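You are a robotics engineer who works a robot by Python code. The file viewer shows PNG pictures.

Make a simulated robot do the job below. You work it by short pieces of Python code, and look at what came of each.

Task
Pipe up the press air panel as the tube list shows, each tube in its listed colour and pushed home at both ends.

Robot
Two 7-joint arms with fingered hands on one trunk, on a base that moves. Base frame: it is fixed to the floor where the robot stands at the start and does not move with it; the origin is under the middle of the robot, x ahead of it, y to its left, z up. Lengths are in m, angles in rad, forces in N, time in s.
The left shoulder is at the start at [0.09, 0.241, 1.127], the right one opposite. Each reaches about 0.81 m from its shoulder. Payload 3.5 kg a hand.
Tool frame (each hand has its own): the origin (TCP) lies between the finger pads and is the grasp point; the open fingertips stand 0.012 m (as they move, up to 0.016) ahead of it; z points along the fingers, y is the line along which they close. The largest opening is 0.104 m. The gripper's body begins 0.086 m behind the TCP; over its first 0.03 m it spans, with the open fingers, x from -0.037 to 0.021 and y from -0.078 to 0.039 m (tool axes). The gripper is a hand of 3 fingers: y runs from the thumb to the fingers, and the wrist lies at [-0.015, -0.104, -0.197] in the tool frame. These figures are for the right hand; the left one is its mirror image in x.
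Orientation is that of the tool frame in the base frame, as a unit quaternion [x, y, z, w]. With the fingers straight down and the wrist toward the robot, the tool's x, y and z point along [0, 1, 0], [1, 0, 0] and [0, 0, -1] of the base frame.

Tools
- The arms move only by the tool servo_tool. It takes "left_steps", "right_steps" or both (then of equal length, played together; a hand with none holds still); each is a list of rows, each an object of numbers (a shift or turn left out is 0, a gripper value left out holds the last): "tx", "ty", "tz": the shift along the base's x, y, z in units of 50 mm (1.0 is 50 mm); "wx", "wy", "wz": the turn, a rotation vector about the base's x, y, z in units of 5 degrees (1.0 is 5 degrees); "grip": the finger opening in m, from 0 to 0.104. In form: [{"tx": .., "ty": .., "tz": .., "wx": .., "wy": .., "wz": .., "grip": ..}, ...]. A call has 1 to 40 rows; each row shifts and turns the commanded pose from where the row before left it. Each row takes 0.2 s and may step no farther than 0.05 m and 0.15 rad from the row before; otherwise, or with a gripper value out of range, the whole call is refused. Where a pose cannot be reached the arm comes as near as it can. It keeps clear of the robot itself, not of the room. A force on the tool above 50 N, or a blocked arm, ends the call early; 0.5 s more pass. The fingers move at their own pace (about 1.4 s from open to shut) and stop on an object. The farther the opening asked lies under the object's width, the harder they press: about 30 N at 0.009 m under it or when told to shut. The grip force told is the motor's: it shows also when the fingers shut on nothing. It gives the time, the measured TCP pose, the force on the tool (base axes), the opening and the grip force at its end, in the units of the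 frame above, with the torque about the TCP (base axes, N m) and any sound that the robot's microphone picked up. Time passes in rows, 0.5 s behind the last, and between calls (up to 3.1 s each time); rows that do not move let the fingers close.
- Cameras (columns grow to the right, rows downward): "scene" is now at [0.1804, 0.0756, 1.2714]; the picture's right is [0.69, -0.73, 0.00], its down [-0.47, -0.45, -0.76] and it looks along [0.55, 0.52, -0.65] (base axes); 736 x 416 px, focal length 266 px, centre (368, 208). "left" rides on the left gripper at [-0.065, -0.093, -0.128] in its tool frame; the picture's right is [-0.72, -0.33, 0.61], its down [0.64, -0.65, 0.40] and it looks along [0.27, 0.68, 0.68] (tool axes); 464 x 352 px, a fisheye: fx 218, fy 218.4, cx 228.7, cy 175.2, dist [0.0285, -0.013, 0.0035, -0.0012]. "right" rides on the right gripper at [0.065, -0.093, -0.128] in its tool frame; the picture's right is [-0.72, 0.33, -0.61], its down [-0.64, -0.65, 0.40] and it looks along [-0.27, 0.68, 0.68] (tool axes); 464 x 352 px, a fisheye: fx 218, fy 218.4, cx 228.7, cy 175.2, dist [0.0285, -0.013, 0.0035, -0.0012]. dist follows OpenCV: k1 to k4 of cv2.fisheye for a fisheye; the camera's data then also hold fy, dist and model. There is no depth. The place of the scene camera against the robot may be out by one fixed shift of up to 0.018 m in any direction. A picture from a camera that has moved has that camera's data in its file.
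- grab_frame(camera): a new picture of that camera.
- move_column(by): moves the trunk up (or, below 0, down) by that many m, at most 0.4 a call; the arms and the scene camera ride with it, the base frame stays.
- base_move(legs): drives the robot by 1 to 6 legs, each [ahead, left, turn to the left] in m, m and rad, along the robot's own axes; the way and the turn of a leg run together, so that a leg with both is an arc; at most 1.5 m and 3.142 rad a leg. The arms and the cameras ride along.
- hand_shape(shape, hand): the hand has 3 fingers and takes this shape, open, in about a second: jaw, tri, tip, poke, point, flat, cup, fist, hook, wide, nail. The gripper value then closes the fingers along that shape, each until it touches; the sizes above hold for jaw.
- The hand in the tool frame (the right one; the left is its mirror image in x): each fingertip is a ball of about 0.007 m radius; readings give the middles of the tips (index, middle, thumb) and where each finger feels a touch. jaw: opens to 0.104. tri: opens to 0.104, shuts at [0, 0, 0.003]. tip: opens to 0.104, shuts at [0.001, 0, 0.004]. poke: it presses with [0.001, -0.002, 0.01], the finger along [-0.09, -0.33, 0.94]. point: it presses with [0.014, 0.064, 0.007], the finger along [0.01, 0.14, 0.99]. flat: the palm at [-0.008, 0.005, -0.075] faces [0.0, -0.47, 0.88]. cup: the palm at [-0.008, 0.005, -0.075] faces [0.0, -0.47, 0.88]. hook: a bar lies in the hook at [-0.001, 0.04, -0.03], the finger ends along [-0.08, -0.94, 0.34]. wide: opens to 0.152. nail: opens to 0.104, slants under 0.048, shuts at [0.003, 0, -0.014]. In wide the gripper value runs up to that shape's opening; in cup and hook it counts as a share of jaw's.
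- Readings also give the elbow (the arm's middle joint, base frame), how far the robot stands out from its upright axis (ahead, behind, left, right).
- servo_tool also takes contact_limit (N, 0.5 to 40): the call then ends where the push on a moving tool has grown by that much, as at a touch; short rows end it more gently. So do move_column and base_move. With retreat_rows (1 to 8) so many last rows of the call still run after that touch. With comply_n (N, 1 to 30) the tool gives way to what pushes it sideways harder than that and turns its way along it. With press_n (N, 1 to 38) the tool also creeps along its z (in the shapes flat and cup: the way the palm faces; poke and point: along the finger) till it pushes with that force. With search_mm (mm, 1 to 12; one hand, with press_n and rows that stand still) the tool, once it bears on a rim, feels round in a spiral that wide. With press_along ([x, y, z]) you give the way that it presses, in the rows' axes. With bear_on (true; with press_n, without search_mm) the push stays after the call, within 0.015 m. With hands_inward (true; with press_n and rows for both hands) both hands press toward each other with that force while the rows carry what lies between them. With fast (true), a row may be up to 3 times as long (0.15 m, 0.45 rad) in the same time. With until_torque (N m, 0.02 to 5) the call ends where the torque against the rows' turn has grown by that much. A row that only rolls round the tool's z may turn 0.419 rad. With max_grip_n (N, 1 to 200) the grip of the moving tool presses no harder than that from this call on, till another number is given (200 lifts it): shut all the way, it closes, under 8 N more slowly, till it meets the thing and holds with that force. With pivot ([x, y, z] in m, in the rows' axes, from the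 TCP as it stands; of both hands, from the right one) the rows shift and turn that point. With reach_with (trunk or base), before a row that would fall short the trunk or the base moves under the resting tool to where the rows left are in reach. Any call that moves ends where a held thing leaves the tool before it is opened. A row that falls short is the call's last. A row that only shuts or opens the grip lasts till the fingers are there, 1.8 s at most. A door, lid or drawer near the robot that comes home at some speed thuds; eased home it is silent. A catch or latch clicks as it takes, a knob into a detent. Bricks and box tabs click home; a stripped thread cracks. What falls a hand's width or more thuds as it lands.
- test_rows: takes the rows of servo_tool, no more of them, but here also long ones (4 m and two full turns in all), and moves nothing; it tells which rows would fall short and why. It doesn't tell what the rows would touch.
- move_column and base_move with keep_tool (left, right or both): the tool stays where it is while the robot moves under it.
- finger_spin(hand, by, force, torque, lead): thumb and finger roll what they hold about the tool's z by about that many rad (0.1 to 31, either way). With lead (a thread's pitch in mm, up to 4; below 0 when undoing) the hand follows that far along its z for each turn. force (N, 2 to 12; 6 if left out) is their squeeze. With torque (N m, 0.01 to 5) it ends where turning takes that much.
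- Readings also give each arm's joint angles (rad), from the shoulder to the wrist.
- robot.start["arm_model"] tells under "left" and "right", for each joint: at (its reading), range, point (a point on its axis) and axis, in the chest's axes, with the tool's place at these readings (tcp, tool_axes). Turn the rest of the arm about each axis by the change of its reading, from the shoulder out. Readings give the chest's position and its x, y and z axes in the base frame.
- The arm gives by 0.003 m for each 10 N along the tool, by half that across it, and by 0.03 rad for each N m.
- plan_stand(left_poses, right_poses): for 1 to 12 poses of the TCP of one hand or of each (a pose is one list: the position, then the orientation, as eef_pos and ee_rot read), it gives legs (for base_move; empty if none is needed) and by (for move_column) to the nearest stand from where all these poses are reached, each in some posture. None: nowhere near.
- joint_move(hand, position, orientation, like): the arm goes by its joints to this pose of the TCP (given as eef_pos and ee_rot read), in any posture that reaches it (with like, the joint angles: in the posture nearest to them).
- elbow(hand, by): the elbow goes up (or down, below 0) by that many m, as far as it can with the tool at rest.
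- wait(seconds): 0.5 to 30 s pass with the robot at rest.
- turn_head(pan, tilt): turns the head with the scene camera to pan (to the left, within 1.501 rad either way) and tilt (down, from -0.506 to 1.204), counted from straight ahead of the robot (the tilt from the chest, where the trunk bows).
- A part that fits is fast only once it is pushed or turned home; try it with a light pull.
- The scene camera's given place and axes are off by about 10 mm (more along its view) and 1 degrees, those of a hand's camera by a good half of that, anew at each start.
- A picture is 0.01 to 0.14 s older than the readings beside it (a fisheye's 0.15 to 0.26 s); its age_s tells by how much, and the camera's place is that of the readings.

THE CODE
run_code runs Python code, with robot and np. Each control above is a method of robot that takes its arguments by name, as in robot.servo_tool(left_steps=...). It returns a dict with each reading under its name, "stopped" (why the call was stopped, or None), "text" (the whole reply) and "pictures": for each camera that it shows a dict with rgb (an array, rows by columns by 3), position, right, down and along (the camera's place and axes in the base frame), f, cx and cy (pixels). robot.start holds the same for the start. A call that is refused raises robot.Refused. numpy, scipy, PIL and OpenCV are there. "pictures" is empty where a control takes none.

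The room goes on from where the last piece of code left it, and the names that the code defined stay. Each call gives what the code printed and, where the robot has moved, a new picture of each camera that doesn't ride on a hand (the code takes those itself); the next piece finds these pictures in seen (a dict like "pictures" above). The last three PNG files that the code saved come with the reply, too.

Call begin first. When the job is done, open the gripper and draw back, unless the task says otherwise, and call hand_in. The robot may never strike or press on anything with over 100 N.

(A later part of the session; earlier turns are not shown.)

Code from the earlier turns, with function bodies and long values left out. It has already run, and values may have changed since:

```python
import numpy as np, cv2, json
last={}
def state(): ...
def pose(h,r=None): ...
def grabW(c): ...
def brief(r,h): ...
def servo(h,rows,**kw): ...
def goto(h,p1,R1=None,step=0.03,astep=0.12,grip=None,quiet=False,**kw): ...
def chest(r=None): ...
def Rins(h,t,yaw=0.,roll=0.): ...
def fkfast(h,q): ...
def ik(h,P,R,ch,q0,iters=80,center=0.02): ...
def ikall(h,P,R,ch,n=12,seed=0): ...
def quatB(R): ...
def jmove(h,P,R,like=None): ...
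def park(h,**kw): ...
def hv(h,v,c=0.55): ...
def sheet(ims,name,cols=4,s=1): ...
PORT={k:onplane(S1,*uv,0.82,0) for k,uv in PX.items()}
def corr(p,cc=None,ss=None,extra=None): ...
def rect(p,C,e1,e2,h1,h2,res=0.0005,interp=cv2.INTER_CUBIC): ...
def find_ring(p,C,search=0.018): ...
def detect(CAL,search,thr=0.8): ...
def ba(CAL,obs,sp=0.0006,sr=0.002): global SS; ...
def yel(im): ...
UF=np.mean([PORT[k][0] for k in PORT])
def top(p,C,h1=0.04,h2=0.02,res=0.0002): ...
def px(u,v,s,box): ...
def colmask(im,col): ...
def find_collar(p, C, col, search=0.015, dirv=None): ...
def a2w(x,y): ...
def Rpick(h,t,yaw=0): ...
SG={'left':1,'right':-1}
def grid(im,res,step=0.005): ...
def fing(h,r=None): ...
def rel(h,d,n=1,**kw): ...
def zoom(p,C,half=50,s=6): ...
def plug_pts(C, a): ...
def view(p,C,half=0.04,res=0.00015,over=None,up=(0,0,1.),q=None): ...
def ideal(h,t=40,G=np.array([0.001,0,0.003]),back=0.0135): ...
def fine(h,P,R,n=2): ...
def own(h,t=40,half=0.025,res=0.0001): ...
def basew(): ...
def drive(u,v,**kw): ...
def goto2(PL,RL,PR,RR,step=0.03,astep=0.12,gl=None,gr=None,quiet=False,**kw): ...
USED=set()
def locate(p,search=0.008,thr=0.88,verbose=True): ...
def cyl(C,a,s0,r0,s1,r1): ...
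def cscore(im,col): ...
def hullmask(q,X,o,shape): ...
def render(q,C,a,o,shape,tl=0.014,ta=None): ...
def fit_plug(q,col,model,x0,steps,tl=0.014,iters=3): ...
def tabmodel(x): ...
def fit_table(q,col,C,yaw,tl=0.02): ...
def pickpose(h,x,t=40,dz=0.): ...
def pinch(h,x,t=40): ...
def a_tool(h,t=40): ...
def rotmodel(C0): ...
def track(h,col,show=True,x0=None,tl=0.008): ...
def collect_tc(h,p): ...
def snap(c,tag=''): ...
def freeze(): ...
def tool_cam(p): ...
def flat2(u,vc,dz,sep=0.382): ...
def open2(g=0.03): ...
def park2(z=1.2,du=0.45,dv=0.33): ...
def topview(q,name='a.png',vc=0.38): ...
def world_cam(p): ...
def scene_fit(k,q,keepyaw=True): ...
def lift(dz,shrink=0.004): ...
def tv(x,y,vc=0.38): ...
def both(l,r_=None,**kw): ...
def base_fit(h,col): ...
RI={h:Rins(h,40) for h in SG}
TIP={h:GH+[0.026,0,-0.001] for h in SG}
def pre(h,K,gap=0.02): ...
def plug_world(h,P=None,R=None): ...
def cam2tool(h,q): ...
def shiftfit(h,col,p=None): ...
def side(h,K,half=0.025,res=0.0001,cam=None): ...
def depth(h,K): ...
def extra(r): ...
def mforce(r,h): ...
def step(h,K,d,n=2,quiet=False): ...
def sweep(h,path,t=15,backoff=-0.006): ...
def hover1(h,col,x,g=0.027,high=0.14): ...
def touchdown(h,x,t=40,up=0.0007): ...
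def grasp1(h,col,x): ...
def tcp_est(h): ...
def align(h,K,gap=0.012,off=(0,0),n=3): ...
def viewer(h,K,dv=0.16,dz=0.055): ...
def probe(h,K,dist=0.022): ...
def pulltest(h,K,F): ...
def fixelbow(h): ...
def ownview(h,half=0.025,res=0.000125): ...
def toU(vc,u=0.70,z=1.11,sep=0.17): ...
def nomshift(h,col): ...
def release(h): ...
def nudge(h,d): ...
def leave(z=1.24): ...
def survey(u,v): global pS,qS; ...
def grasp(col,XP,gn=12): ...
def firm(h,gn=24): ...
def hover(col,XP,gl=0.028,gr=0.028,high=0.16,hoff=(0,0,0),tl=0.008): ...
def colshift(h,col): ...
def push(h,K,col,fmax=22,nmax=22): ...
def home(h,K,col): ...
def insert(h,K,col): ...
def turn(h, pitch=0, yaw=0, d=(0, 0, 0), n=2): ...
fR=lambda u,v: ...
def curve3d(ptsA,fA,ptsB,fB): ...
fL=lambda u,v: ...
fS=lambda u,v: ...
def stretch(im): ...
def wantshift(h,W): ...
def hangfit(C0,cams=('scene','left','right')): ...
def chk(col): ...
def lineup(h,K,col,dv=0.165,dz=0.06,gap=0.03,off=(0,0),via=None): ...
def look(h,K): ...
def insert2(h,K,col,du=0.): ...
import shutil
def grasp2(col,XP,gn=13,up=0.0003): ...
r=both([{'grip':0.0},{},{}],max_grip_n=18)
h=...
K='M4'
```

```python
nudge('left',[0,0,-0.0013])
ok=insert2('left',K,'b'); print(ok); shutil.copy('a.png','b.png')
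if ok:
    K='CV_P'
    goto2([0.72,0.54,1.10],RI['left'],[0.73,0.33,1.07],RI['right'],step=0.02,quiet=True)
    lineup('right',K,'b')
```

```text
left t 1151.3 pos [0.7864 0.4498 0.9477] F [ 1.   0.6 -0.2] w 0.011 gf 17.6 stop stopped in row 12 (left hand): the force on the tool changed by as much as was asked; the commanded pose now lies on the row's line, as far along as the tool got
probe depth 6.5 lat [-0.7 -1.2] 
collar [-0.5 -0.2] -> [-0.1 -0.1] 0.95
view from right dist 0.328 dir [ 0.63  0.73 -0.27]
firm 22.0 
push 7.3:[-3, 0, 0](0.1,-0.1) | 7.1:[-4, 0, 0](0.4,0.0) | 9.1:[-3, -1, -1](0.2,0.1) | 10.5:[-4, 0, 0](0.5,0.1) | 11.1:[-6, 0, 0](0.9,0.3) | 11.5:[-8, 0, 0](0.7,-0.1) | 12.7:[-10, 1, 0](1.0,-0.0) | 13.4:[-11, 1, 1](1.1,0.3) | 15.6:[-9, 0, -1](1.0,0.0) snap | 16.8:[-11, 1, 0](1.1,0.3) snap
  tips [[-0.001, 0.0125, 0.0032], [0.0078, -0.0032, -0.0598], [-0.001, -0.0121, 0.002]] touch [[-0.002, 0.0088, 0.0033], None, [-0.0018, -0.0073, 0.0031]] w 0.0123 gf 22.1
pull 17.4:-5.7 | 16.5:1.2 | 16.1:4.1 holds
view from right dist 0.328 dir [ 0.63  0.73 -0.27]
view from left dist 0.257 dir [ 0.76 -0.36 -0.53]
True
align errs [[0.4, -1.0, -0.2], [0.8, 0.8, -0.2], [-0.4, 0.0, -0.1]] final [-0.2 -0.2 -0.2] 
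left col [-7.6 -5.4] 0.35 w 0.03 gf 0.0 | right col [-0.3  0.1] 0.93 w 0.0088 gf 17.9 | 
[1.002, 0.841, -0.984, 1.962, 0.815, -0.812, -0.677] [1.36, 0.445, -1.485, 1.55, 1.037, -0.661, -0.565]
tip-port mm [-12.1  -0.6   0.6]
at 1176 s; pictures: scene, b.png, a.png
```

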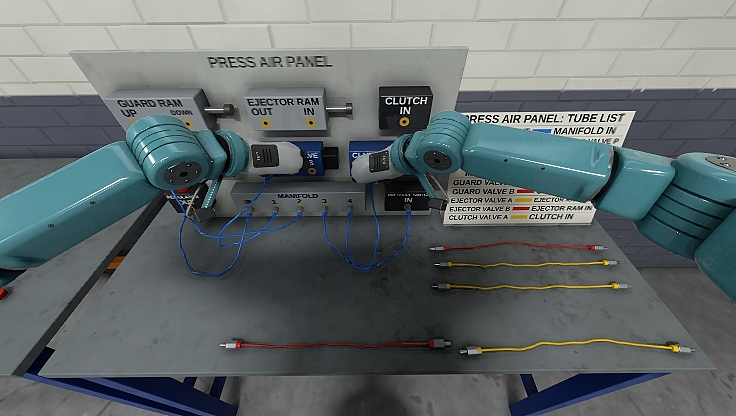

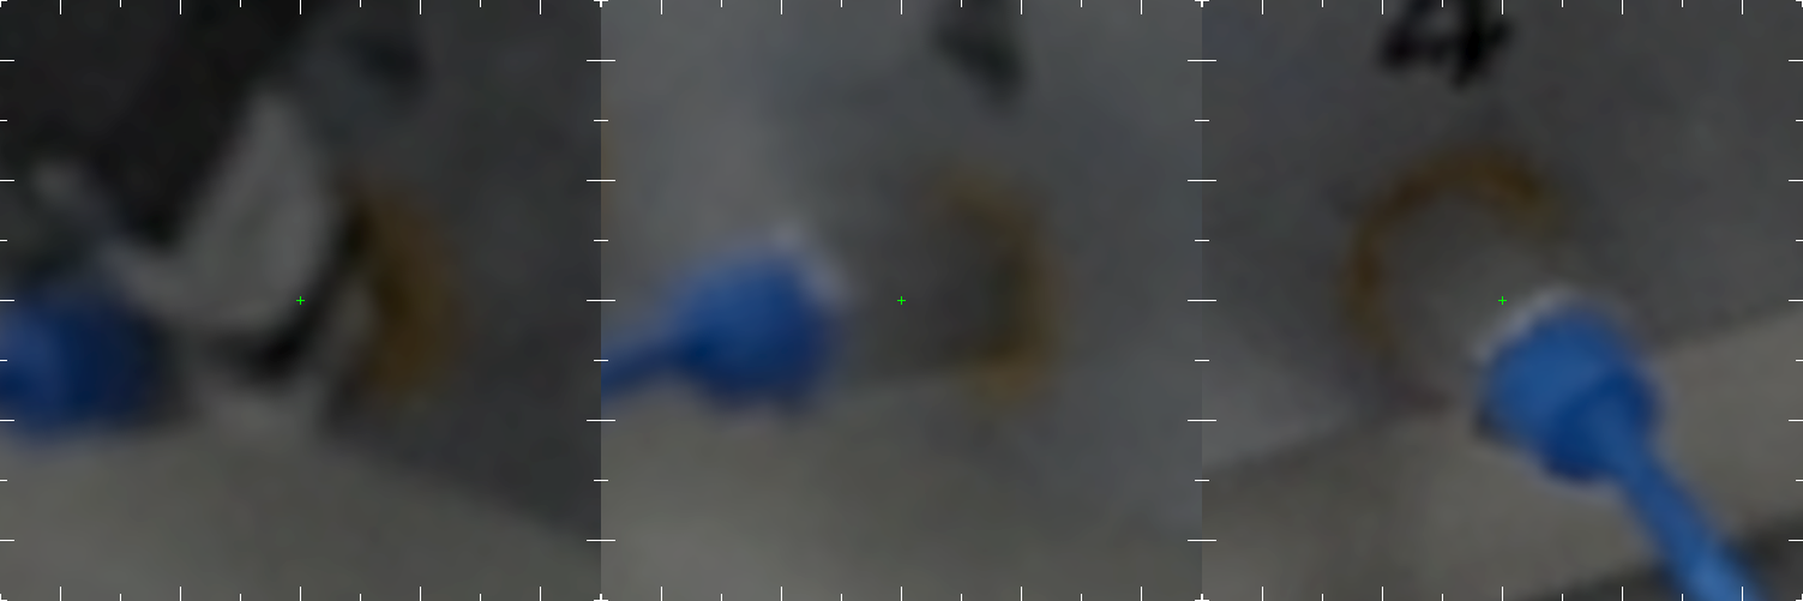

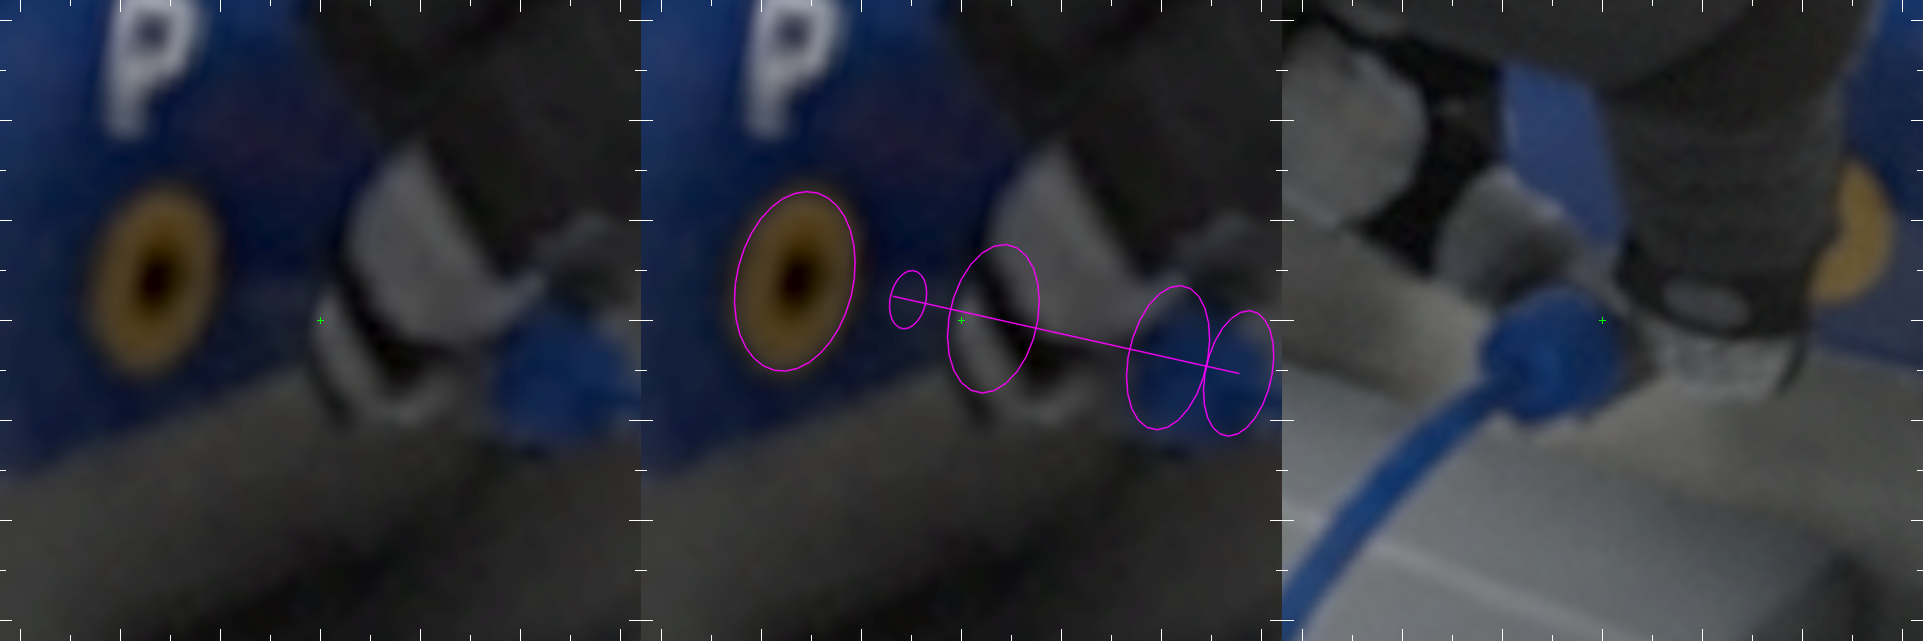

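```python
ok=insert2('right',K,'b'); print(ok)
```

```text
right t 1178.6 pos [0.7862 0.3961 1.0687] F [-0.2  0.6 -0.5] w 0.0091 gf 18.2 stop stopped in row 12 (right hand): the force on the tool changed by as much as was asked; the commanded pose now lies on the row's line, as far along as the tool got
probe depth 6.3 lat [-0.4  0.2] 
collar [-0.2  0.2] -> [-0.2 -0.1] 0.93
view from left dist 0.327 dir [ 0.64 -0.72 -0.28]
firm 22.1 
PLUG MOVING IN PINCH
push 6.5:[-2, 0, 0](-0.0,0.1) | 7.1:[-4, 1, 0](-0.0,0.1) | 8.6:[-4, -2, 2](0.4,1.7) | 10.6:[-5, -1, 2](0.3,2.0) | 11.6:[-5, -2, 2](-0.6,2.6) | 11.8:[-6, 1, 2](-2.3,2.8) | 11.8:[-8, 1, 2](-2.9,3.0) | 13.6:[-10, 1, 3](-2.7,3.7) NO SNAP
  tips [[0.0012, 0.0103, 0.0039], [-0.0092, -0.0017, -0.0598], [0.0027, -0.0114, 0.0019]] touch [[0.0014, 0.0061, 0.0052], None, [0.004, -0.0068, 0.0042]] w 0.0081 gf 21.7
view from left dist 0.328 dir [ 0.64 -0.72 -0.29]
False
at 1186 s; pictures: scene, a.png
```

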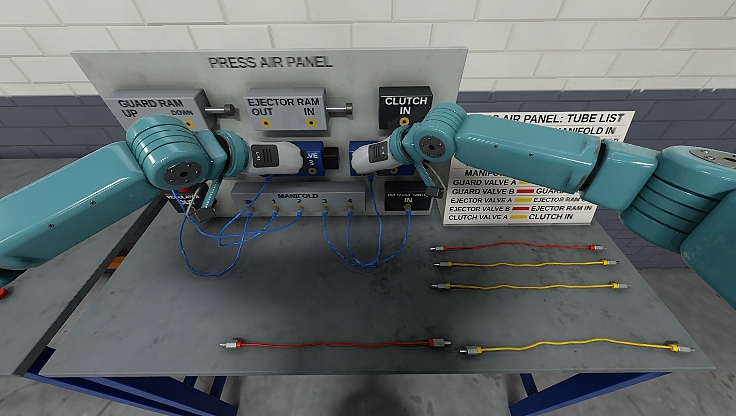

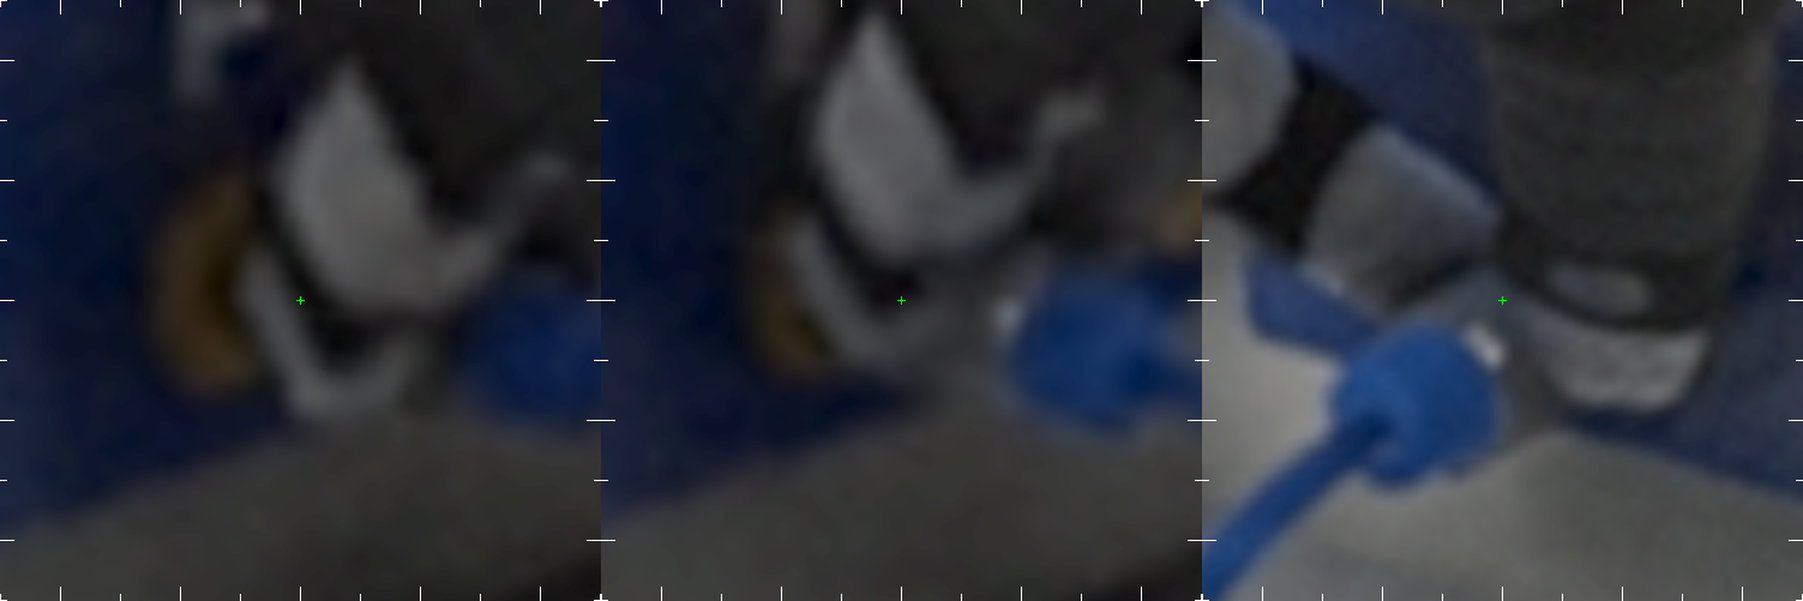

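```python
h='right'
r=servo(h,[{'grip':0.0},{},{}],max_grip_n=10); print(mforce(r,h).round(1),colshift(h,'b'),(pose(h)[0]+TIP[h]-PORT[K])*1000)
for i in range(5):
    r,F=step(h,K,[-0.0015,0,-0.0007]); print('   ',colshift(h,'b')[0].round(1))
    if F[0]>0.8: break
fing(h); look(h,K)
```

```text
[-6.   1.2  5.6] (array([-2.2796, 11.1424]), np.float64(0.7381371259689331)) [15.4495  0.4697  6.2658]
  depth 15.0 lat [0.6 6. ] F [-1.9  1.5  8.8] gf 5.2  
    [-2.4  9.5]
  depth 14.6 lat [1.9 4.7] F [0.3 2.  8.6] gf 4.7  
    [-1.9  9.3]
  depth 14.1 lat [1.9 4.3] F [1.6 1.9 9.3] gf 4.9  
    [-1.7  8.8]
  tips [[0.0013, 0.0066, 0.0035], [-0.0093, -0.0033, -0.0536], [-0.0022, -0.0068, 0.0]] touch [[0.0029, 0.0031, 0.0062], None, [0.0006, -0.0042, 0.0057]] w 0.0087 gf 4.9
tip-port mm [14.   2.   4.6]
at 1190 s; pictures: scene, a.png
```

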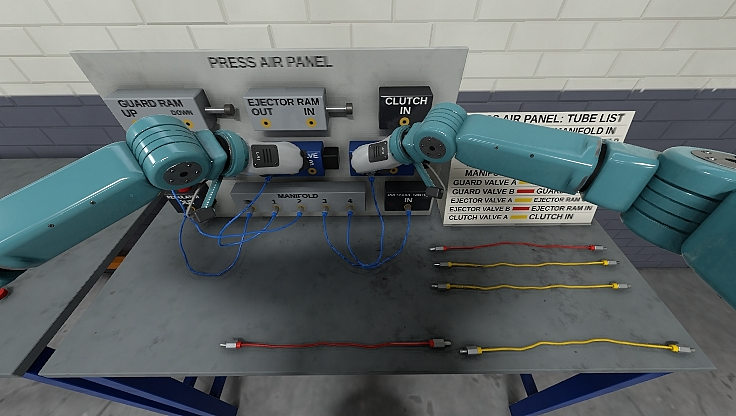

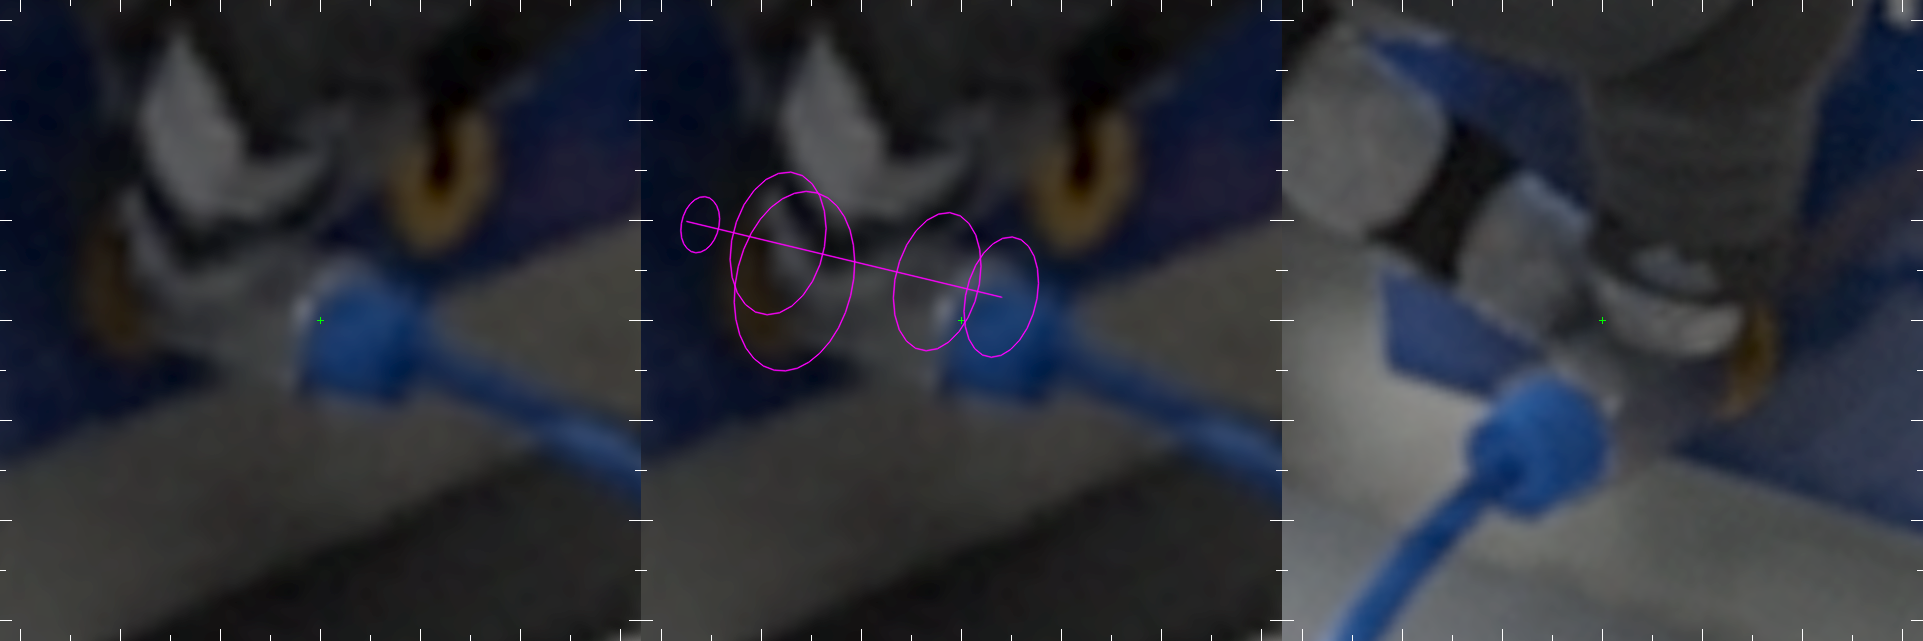

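```python
r,F=step(h,K,[0,0,0.003]); r,F=step(h,K,[-0.001,0,0.003]); r,F=step(h,K,[-0.002,0,0.004])
servo(h,[{'grip':0.026},{},{}],max_grip_n=14)
rel(h,[-0.012,0,0.02],3); state()
sheet(side(h,K)[:1]+[side(h,K,cam=h)[0]],'a.png',2,1.3)
```

```text
depth 13.7 lat [1.  5.8] F [1.5 1.6 6. ] gf 4.6  
  depth 12.2 lat [-1.1  7.6] F [2.  1.8 3. ] gf 5.5  
  depth 9.1 lat [0.2 8.8] F [-0.1  1.1  0.9] gf 4.8 stopped in row 3 (right hand): the held thing left the tool; the commanded pose is now the measured one 
right t 1194.3 pos [0.7791 0.395  1.0973] F [-0.2 -0.8  1. ] w 0.0251 gf 0.1 stop None
view from left dist 0.328 dir [ 0.64 -0.72 -0.28]
view from right dist 0.209 dir [ 0.78  0.46 -0.44]
at 1195 s; pictures: scene, a.png
```

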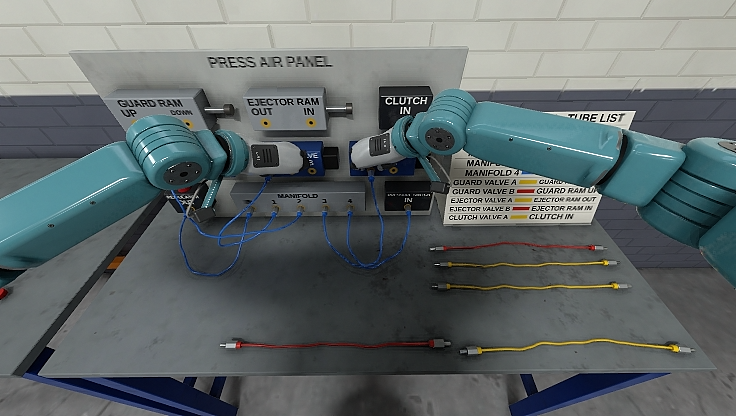

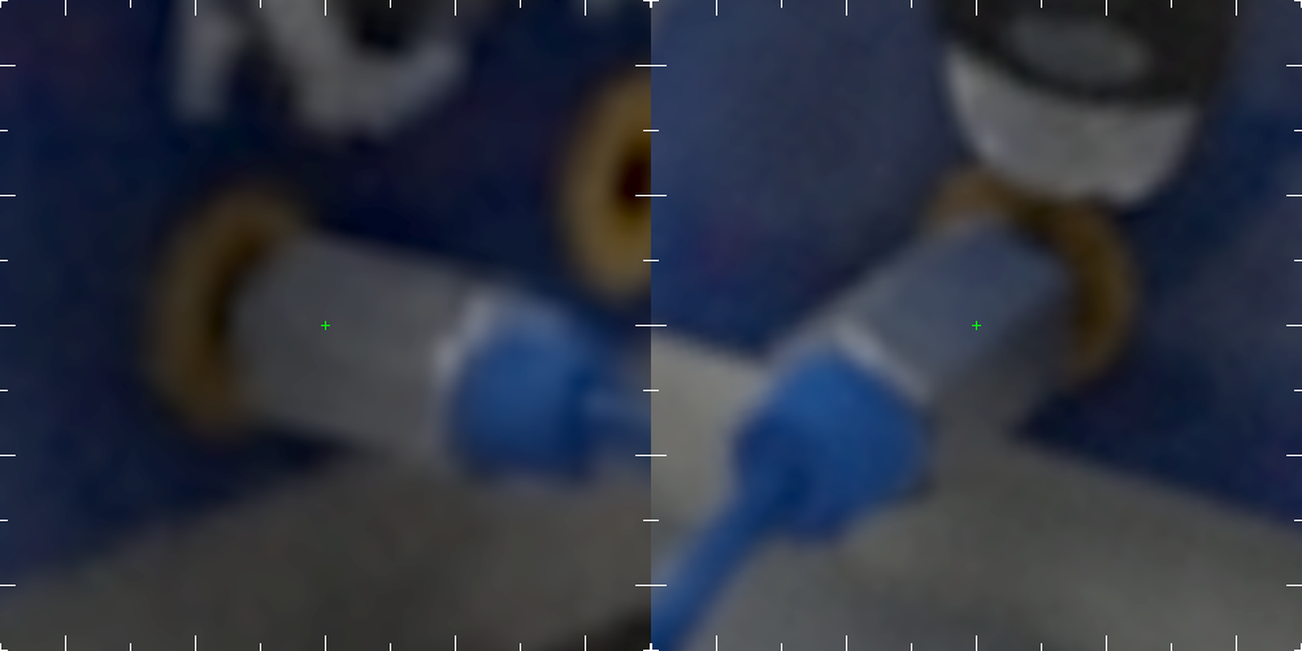

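```python
fixelbow(h); print(last['right_joint angles'])
T=pre(h,K,-0.0095)+[0,0,-0.0018]
goto(h,T+[-0.002,0,0.018],RI[h],step=0.008,quiet=True)
r=goto(h,T,RI[h],step=0.004,contact_limit=3); state()
print((tcp_est(h)-T)*1000, colshift(h,'b'))
look(h,K)
```

```text
[1.407, 0.438, -1.459, 1.532, 1.101, -0.698, -0.606]
right t 1197.1 pos [0.7883 0.3941 1.0666] F [ 0.   0.4 -0.2] w 0.0251 gf 0.1 stop None
[-0.0336 -1.3206 -0.4641] (array([ 0.5865, -1.6707]), np.float64(0.7974965572357178))
tip-port mm [ 8.4 -2.4 -2.1]
at 1198 s; pictures: scene, a.png
```

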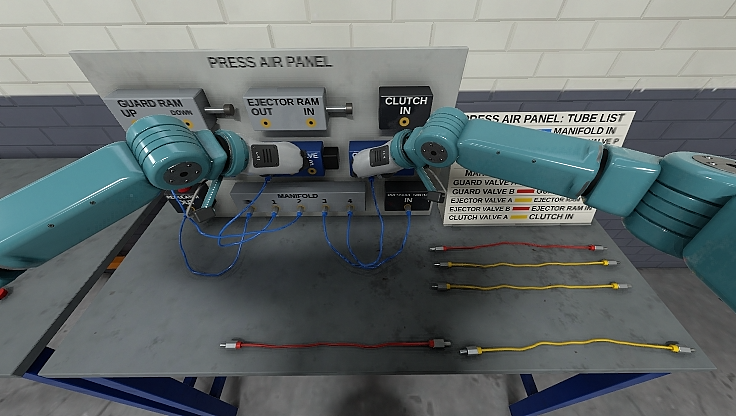

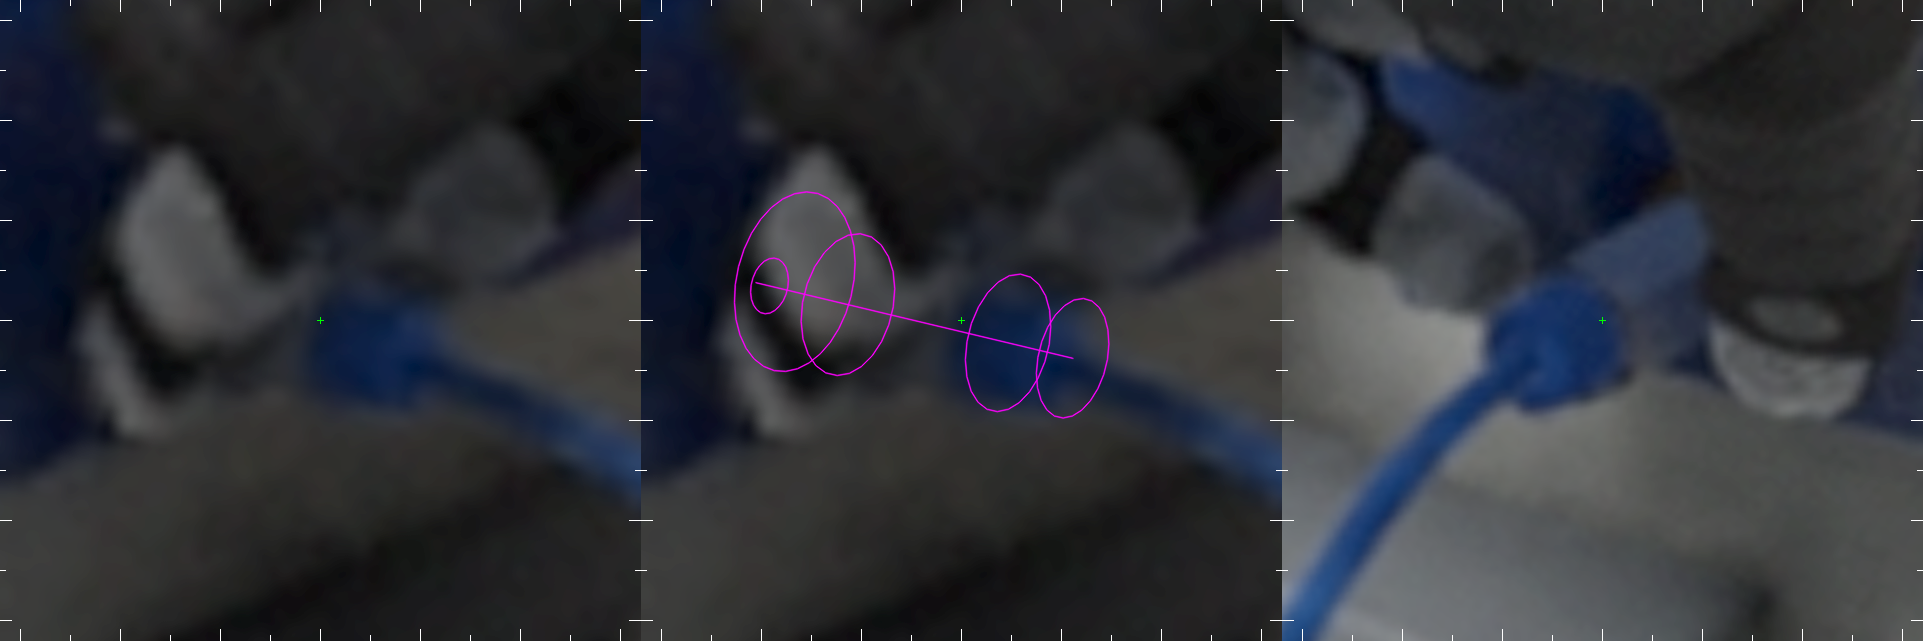

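```python
nudge(h,[0,0.001,0])
r=servo(h,[{'grip':0.0},{},{},{},{},{},{},{}],max_grip_n=4); brief(r,h)
r=servo(h,[{'grip':0.0},{},{}],max_grip_n=16); brief(r,h); fing(h); print(colshift(h,'b'))
if r[h+'_grip_force']>12:
    ok=home(h,K,'b'); state(); print(ok)
    sheet(side(h,K)[:1]+[side(h,K,cam=h)[0] if ok else ownview(h,0.025,0.0001)],'a.png',2,1.3)
```

```text
right t 1200.5 pos [0.7883 0.3959 1.0663] F [1.1 1.4 0.3] w 0.0121 gf 3.8 stop None
right t 1201.6 pos [0.7839 0.3973 1.0645] F [-9.1  0.8  0.4] w 0.0082 gf 15.9 stop None
  tips [[0.0059, 0.0095, 0.0044], [-0.0093, -0.0032, -0.0581], [-0.0044, -0.0131, 0.0021]] touch [[0.0028, 0.0064, 0.0047], None, [-0.0034, -0.0079, 0.0029]] w 0.0082 gf 15.9
(array([ 2.4699, -5.9281]), np.float64(0.8413905501365662))
PLUG MOVING IN PINCH
push 2.9:[-13, 3, 0](-4.5,-0.0) NO SNAP
  tips [[0.0019, 0.0062, 0.0023], [-0.0096, -0.0034, -0.0585], [0.0069, -0.0098, 0.0024]] touch [[-0.0006, 0.0049, 0.003], None, [0.0041, -0.0073, -0.0016]] w 0.0077 gf 15.9
False
view from left dist 0.328 dir [ 0.64 -0.72 -0.28]
at 1203 s; pictures: scene, a.png
```

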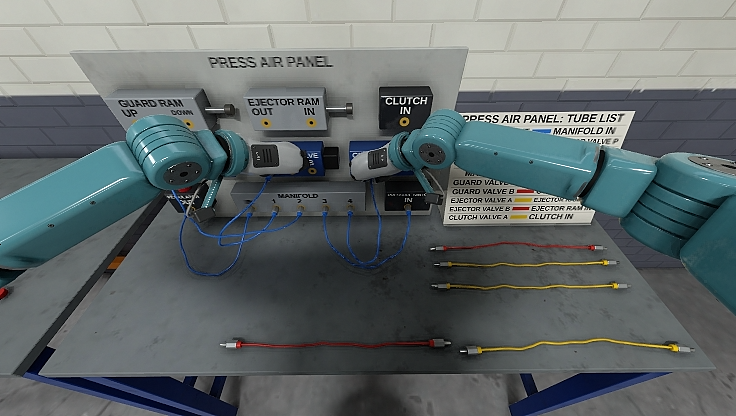

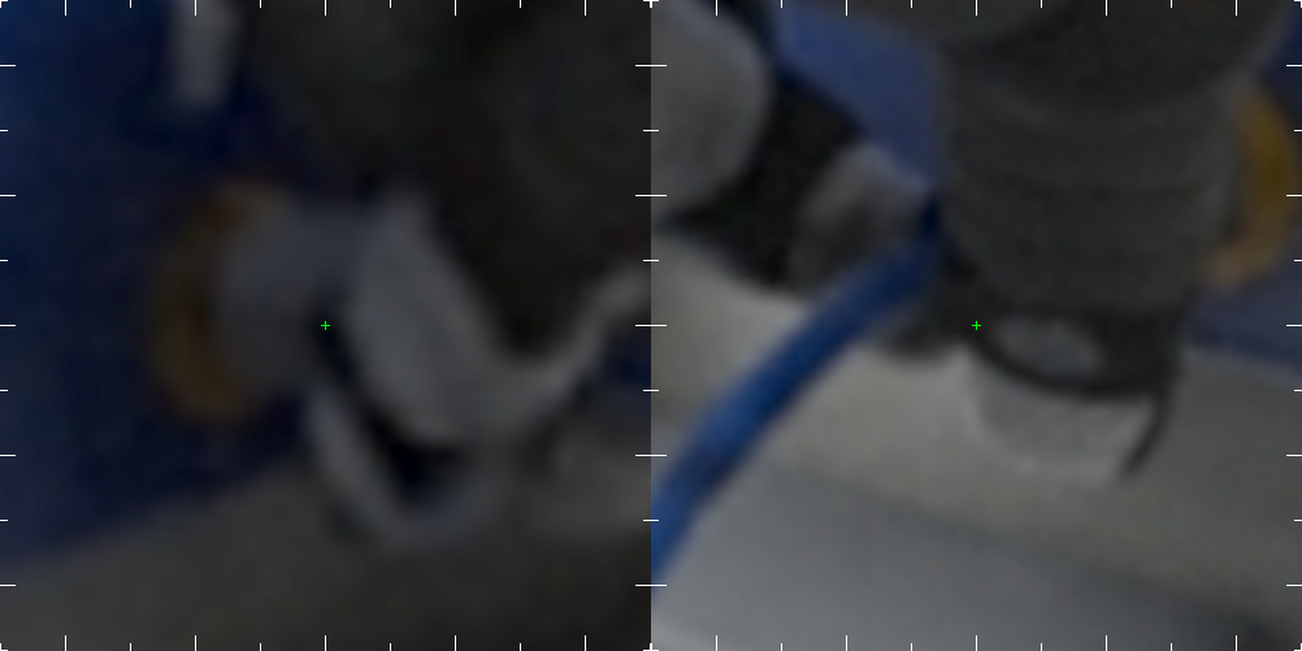

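```python
r,F=step(h,K,[-0.003,0,0]); r,F=step(h,K,[-0.003,0,0])
r=servo(h,[{'grip':0.028},{},{}],max_grip_n=14); print(r.get('heard'))
rel(h,[-0.008,0,0.028],4); state()
sheet(side(h,K)[:1]+[side(h,K,cam=h)[0]],'a.png',2,1.3)
```

```text
  depth 0.8 lat [ 1.9 -7.4] F [-10.6   2.2  -1.1] gf 15.9  
  depth 1.0 lat [ 1.8 -8.9] F [-6.6  1.7 -2.1] gf 16.1  
None
right t 1208.5 pos [0.7764 0.3955 1.0953] F [-0.4  0.7  0.8] w 0.0288 gf 0.1 stop None
view from left dist 0.328 dir [ 0.64 -0.72 -0.28]
view from right dist 0.207 dir [ 0.78  0.45 -0.42]
at 1209 s; pictures: scene, a.png
```

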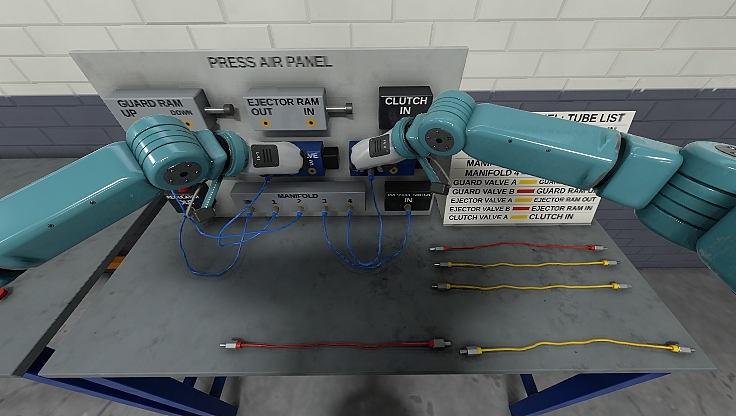

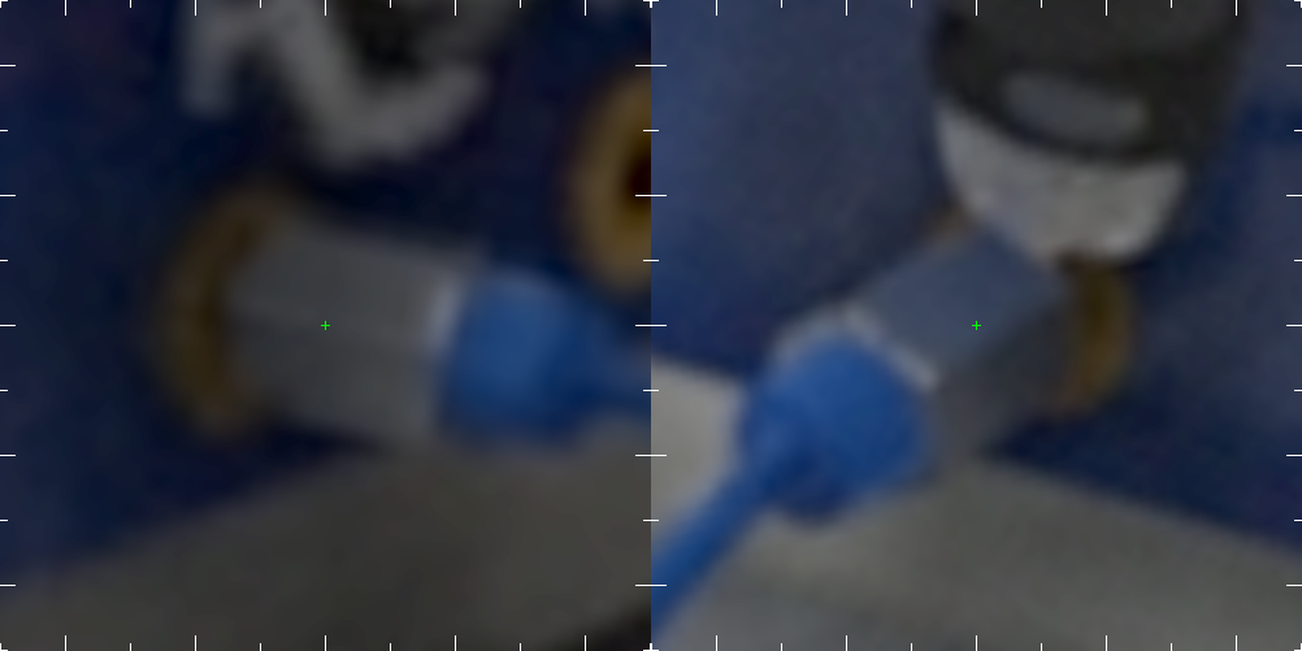

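```python
HEARD=[]
def upd(r):
    global last
    if 'left_eef_pos' in r: last=r
    if r.get('heard'): HEARD.append((r.get('time'),r['heard'])); print('   [heard %s at %s]'%(r['heard'],r.get('time')))
    return r
fixelbow(h)
T=np.array([0.7615,PORT[K][1],PORT[K][2]+0.0042])
goto(h,T+[0,0,0.02],RI[h],step=0.008,quiet=True)
goto(h,T,RI[h],step=0.005,quiet=True)
for g in(0.7,0.5): nudge(h,(T-tcp_est(h))*g)
r=servo(h,[{'grip':0.010},{},{}],max_grip_n=14); brief(r,h); fing(h)
print((tcp_est(h)-T)*1000)
look(h,K)
```

```text
right t 1213.7 pos [0.7605 0.3954 1.0683] F [ 0.  -0.4  0.2] w 0.0087 gf 0.3 stop None
  tips [[0.0009, 0.0133, 0.0038], [-0.0091, -0.0034, -0.0469], [-0.0002, -0.0129, 0.0028]] touch None w 0.0087 gf 0.3
[-0.1892 -0.1637  0.09  ]
tip-port mm [-19.5  -1.2  -0.3]
at 1214 s; pictures: scene, a.png
```

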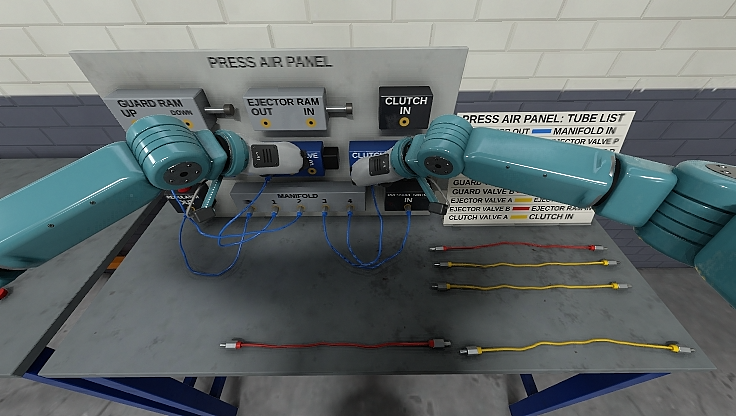

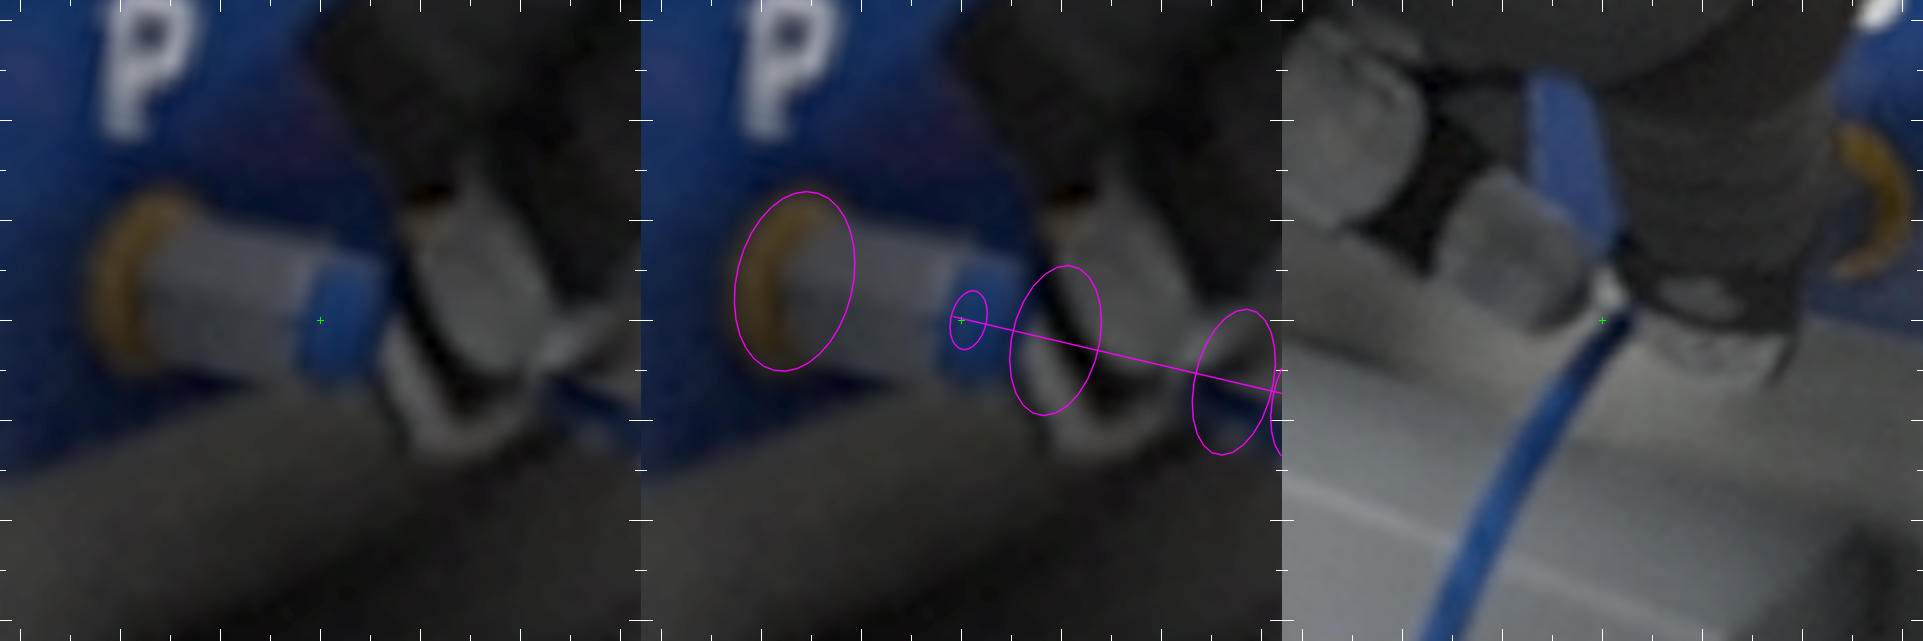

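```python
def forkpush(h,K,fmax=21,n=16):
    log=[]; snapd=False
    for i in range(n):
        r,F=step(h,K,[0.0015,0,0],quiet=True)
        log.append('%.1f:%s w%.1f'%((pose(h)[0][0]-UF)*1000,F.round(0).astype(int).tolist(),r[h+'_gripper_width']*1000))
        if 'snap' in (r.get('heard') or ''): snapd=True
        if r['stopped']: print(r['stopped']); break
        if (snapd and F[0]<-9) or F[0]<-fmax or abs(F[2])>7 or abs(F[1])>7: break
    print(' | '.join(log),snapd); fing(h); return snapd
r=servo(h,[{'grip':0.003},{},{}],max_grip_n=14); brief(r,h); fing(h)
sn=forkpush(h,K); look(h,K)
```

```text
right t 1215.2 pos [0.7603 0.3955 1.0683] F [-1.7 -0.4  0.2] w 0.0013 gf 2.8 stop None
  tips [[0.0009, 0.0068, 0.0039], [-0.0086, -0.0038, -0.0541], [0.0004, -0.0082, 0.0028]] touch None w 0.0013 gf 2.8
   [heard snap at 1224.0]
-46.9:[-2, 0, 0] w0.0 | -45.9:[-3, -1, 0] w0.0 | -44.0:[-3, 0, 0] w0.0 | -42.8:[-4, 0, 0] w0.0 | -40.8:[-4, 0, 0] w0.0 | -41.8:[-4, -1, 0] w0.0 | -38.8:[-5, 0, 0] w0.0 | -39.3:[-6, 0, 0] w0.0 | -38.5:[-8, 0, 0] w0.0 | -37.6:[-11, 0, 0] w0.0 | -37.3:[-11, 0, 0] w0.0 | -33.4:[-9, 0, -1] w0.0 True
  tips [[0.0009, 0.0079, 0.0035], [-0.0082, -0.0041, -0.049], [0.0041, -0.0079, 0.0019]] touch [[-0.0021, 0.005, 0.0075], None, [-0.0027, -0.0063, 0.0068]] w 0.0 gf 0.6
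tip-port mm [-5.4 -0.3 -3.3]
at 1224 s; pictures: scene, a.png
```

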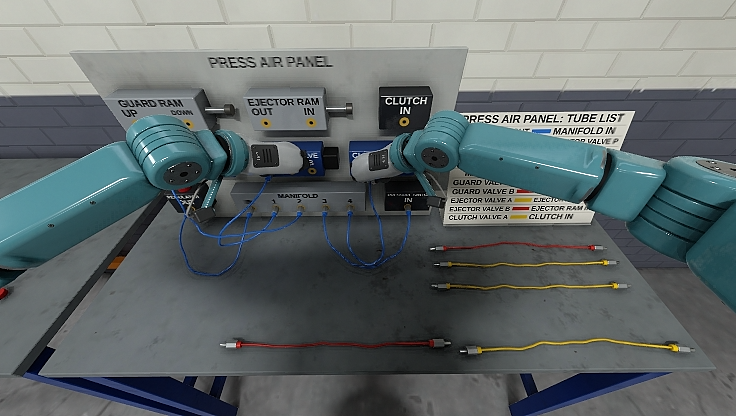

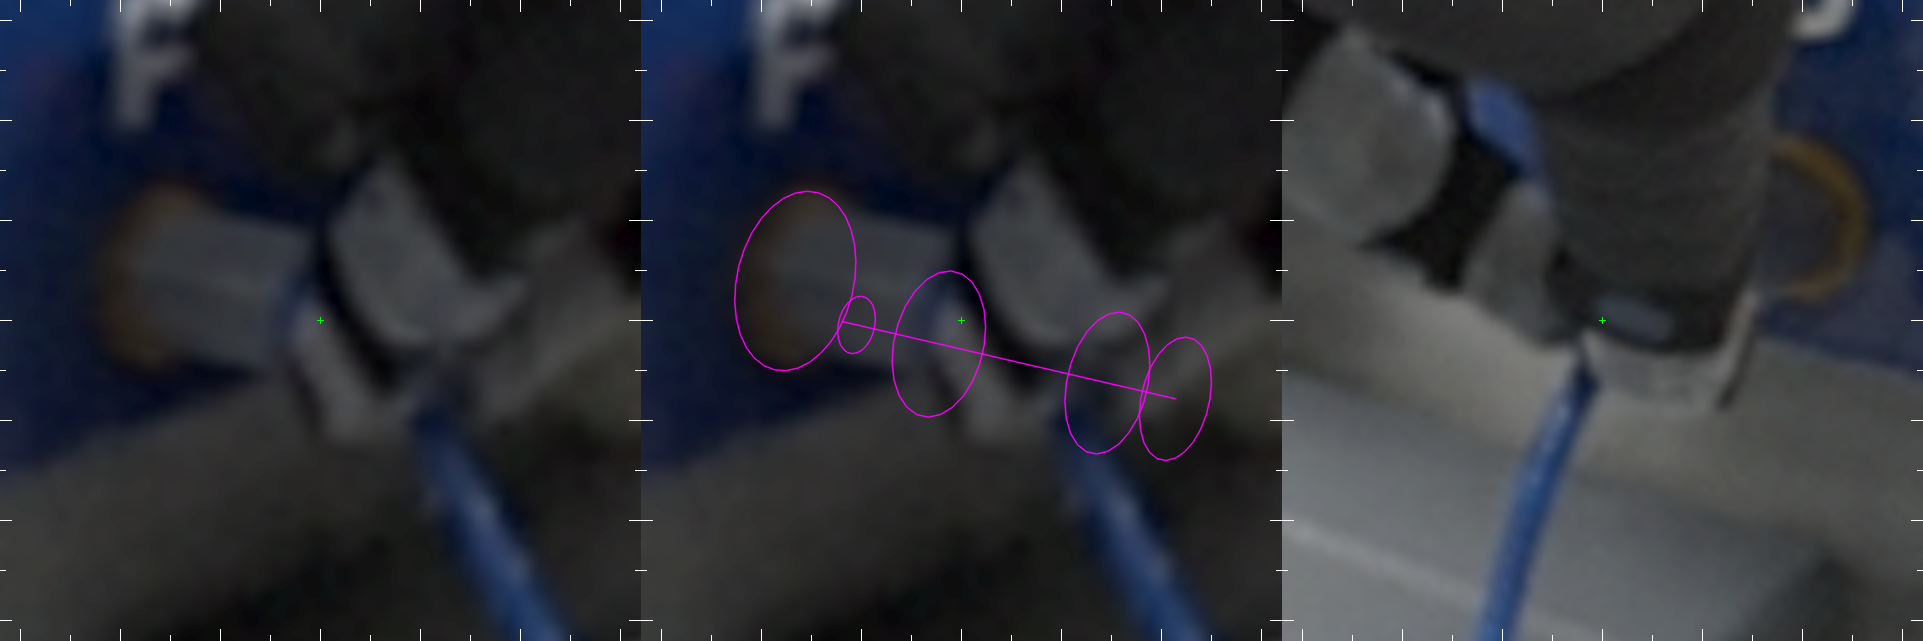

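```python
log=[]
for i in range(8):
    r,F=step(h,K,[-0.003 if i<2 else -0.002,0,0],quiet=True); log.append(F.round(1).tolist())
    if F[0]>2.0: break
print(log)
release(h); USED.add(K); fixelbow(h); state()
sheet(side(h,K)[:1]+[side(h,K,cam=h)[0]],'a.png',2,1.3)
```

```text
[[-5.5, 0.6, 0.0], [-1.6, -0.1, 0.4], [-0.4, -0.1, 0.6], [1.0, -0.4, 0.2], [1.5, -0.1, -0.1], [1.1, -0.2, 0.1], [0.8, -0.1, 0.1], [1.1, 0.2, 0.8]]
view from left dist 0.328 dir [ 0.64 -0.72 -0.28]
view from right dist 0.281 dir [ 0.81  0.33 -0.47]
at 1234 s; pictures: scene, a.png
```

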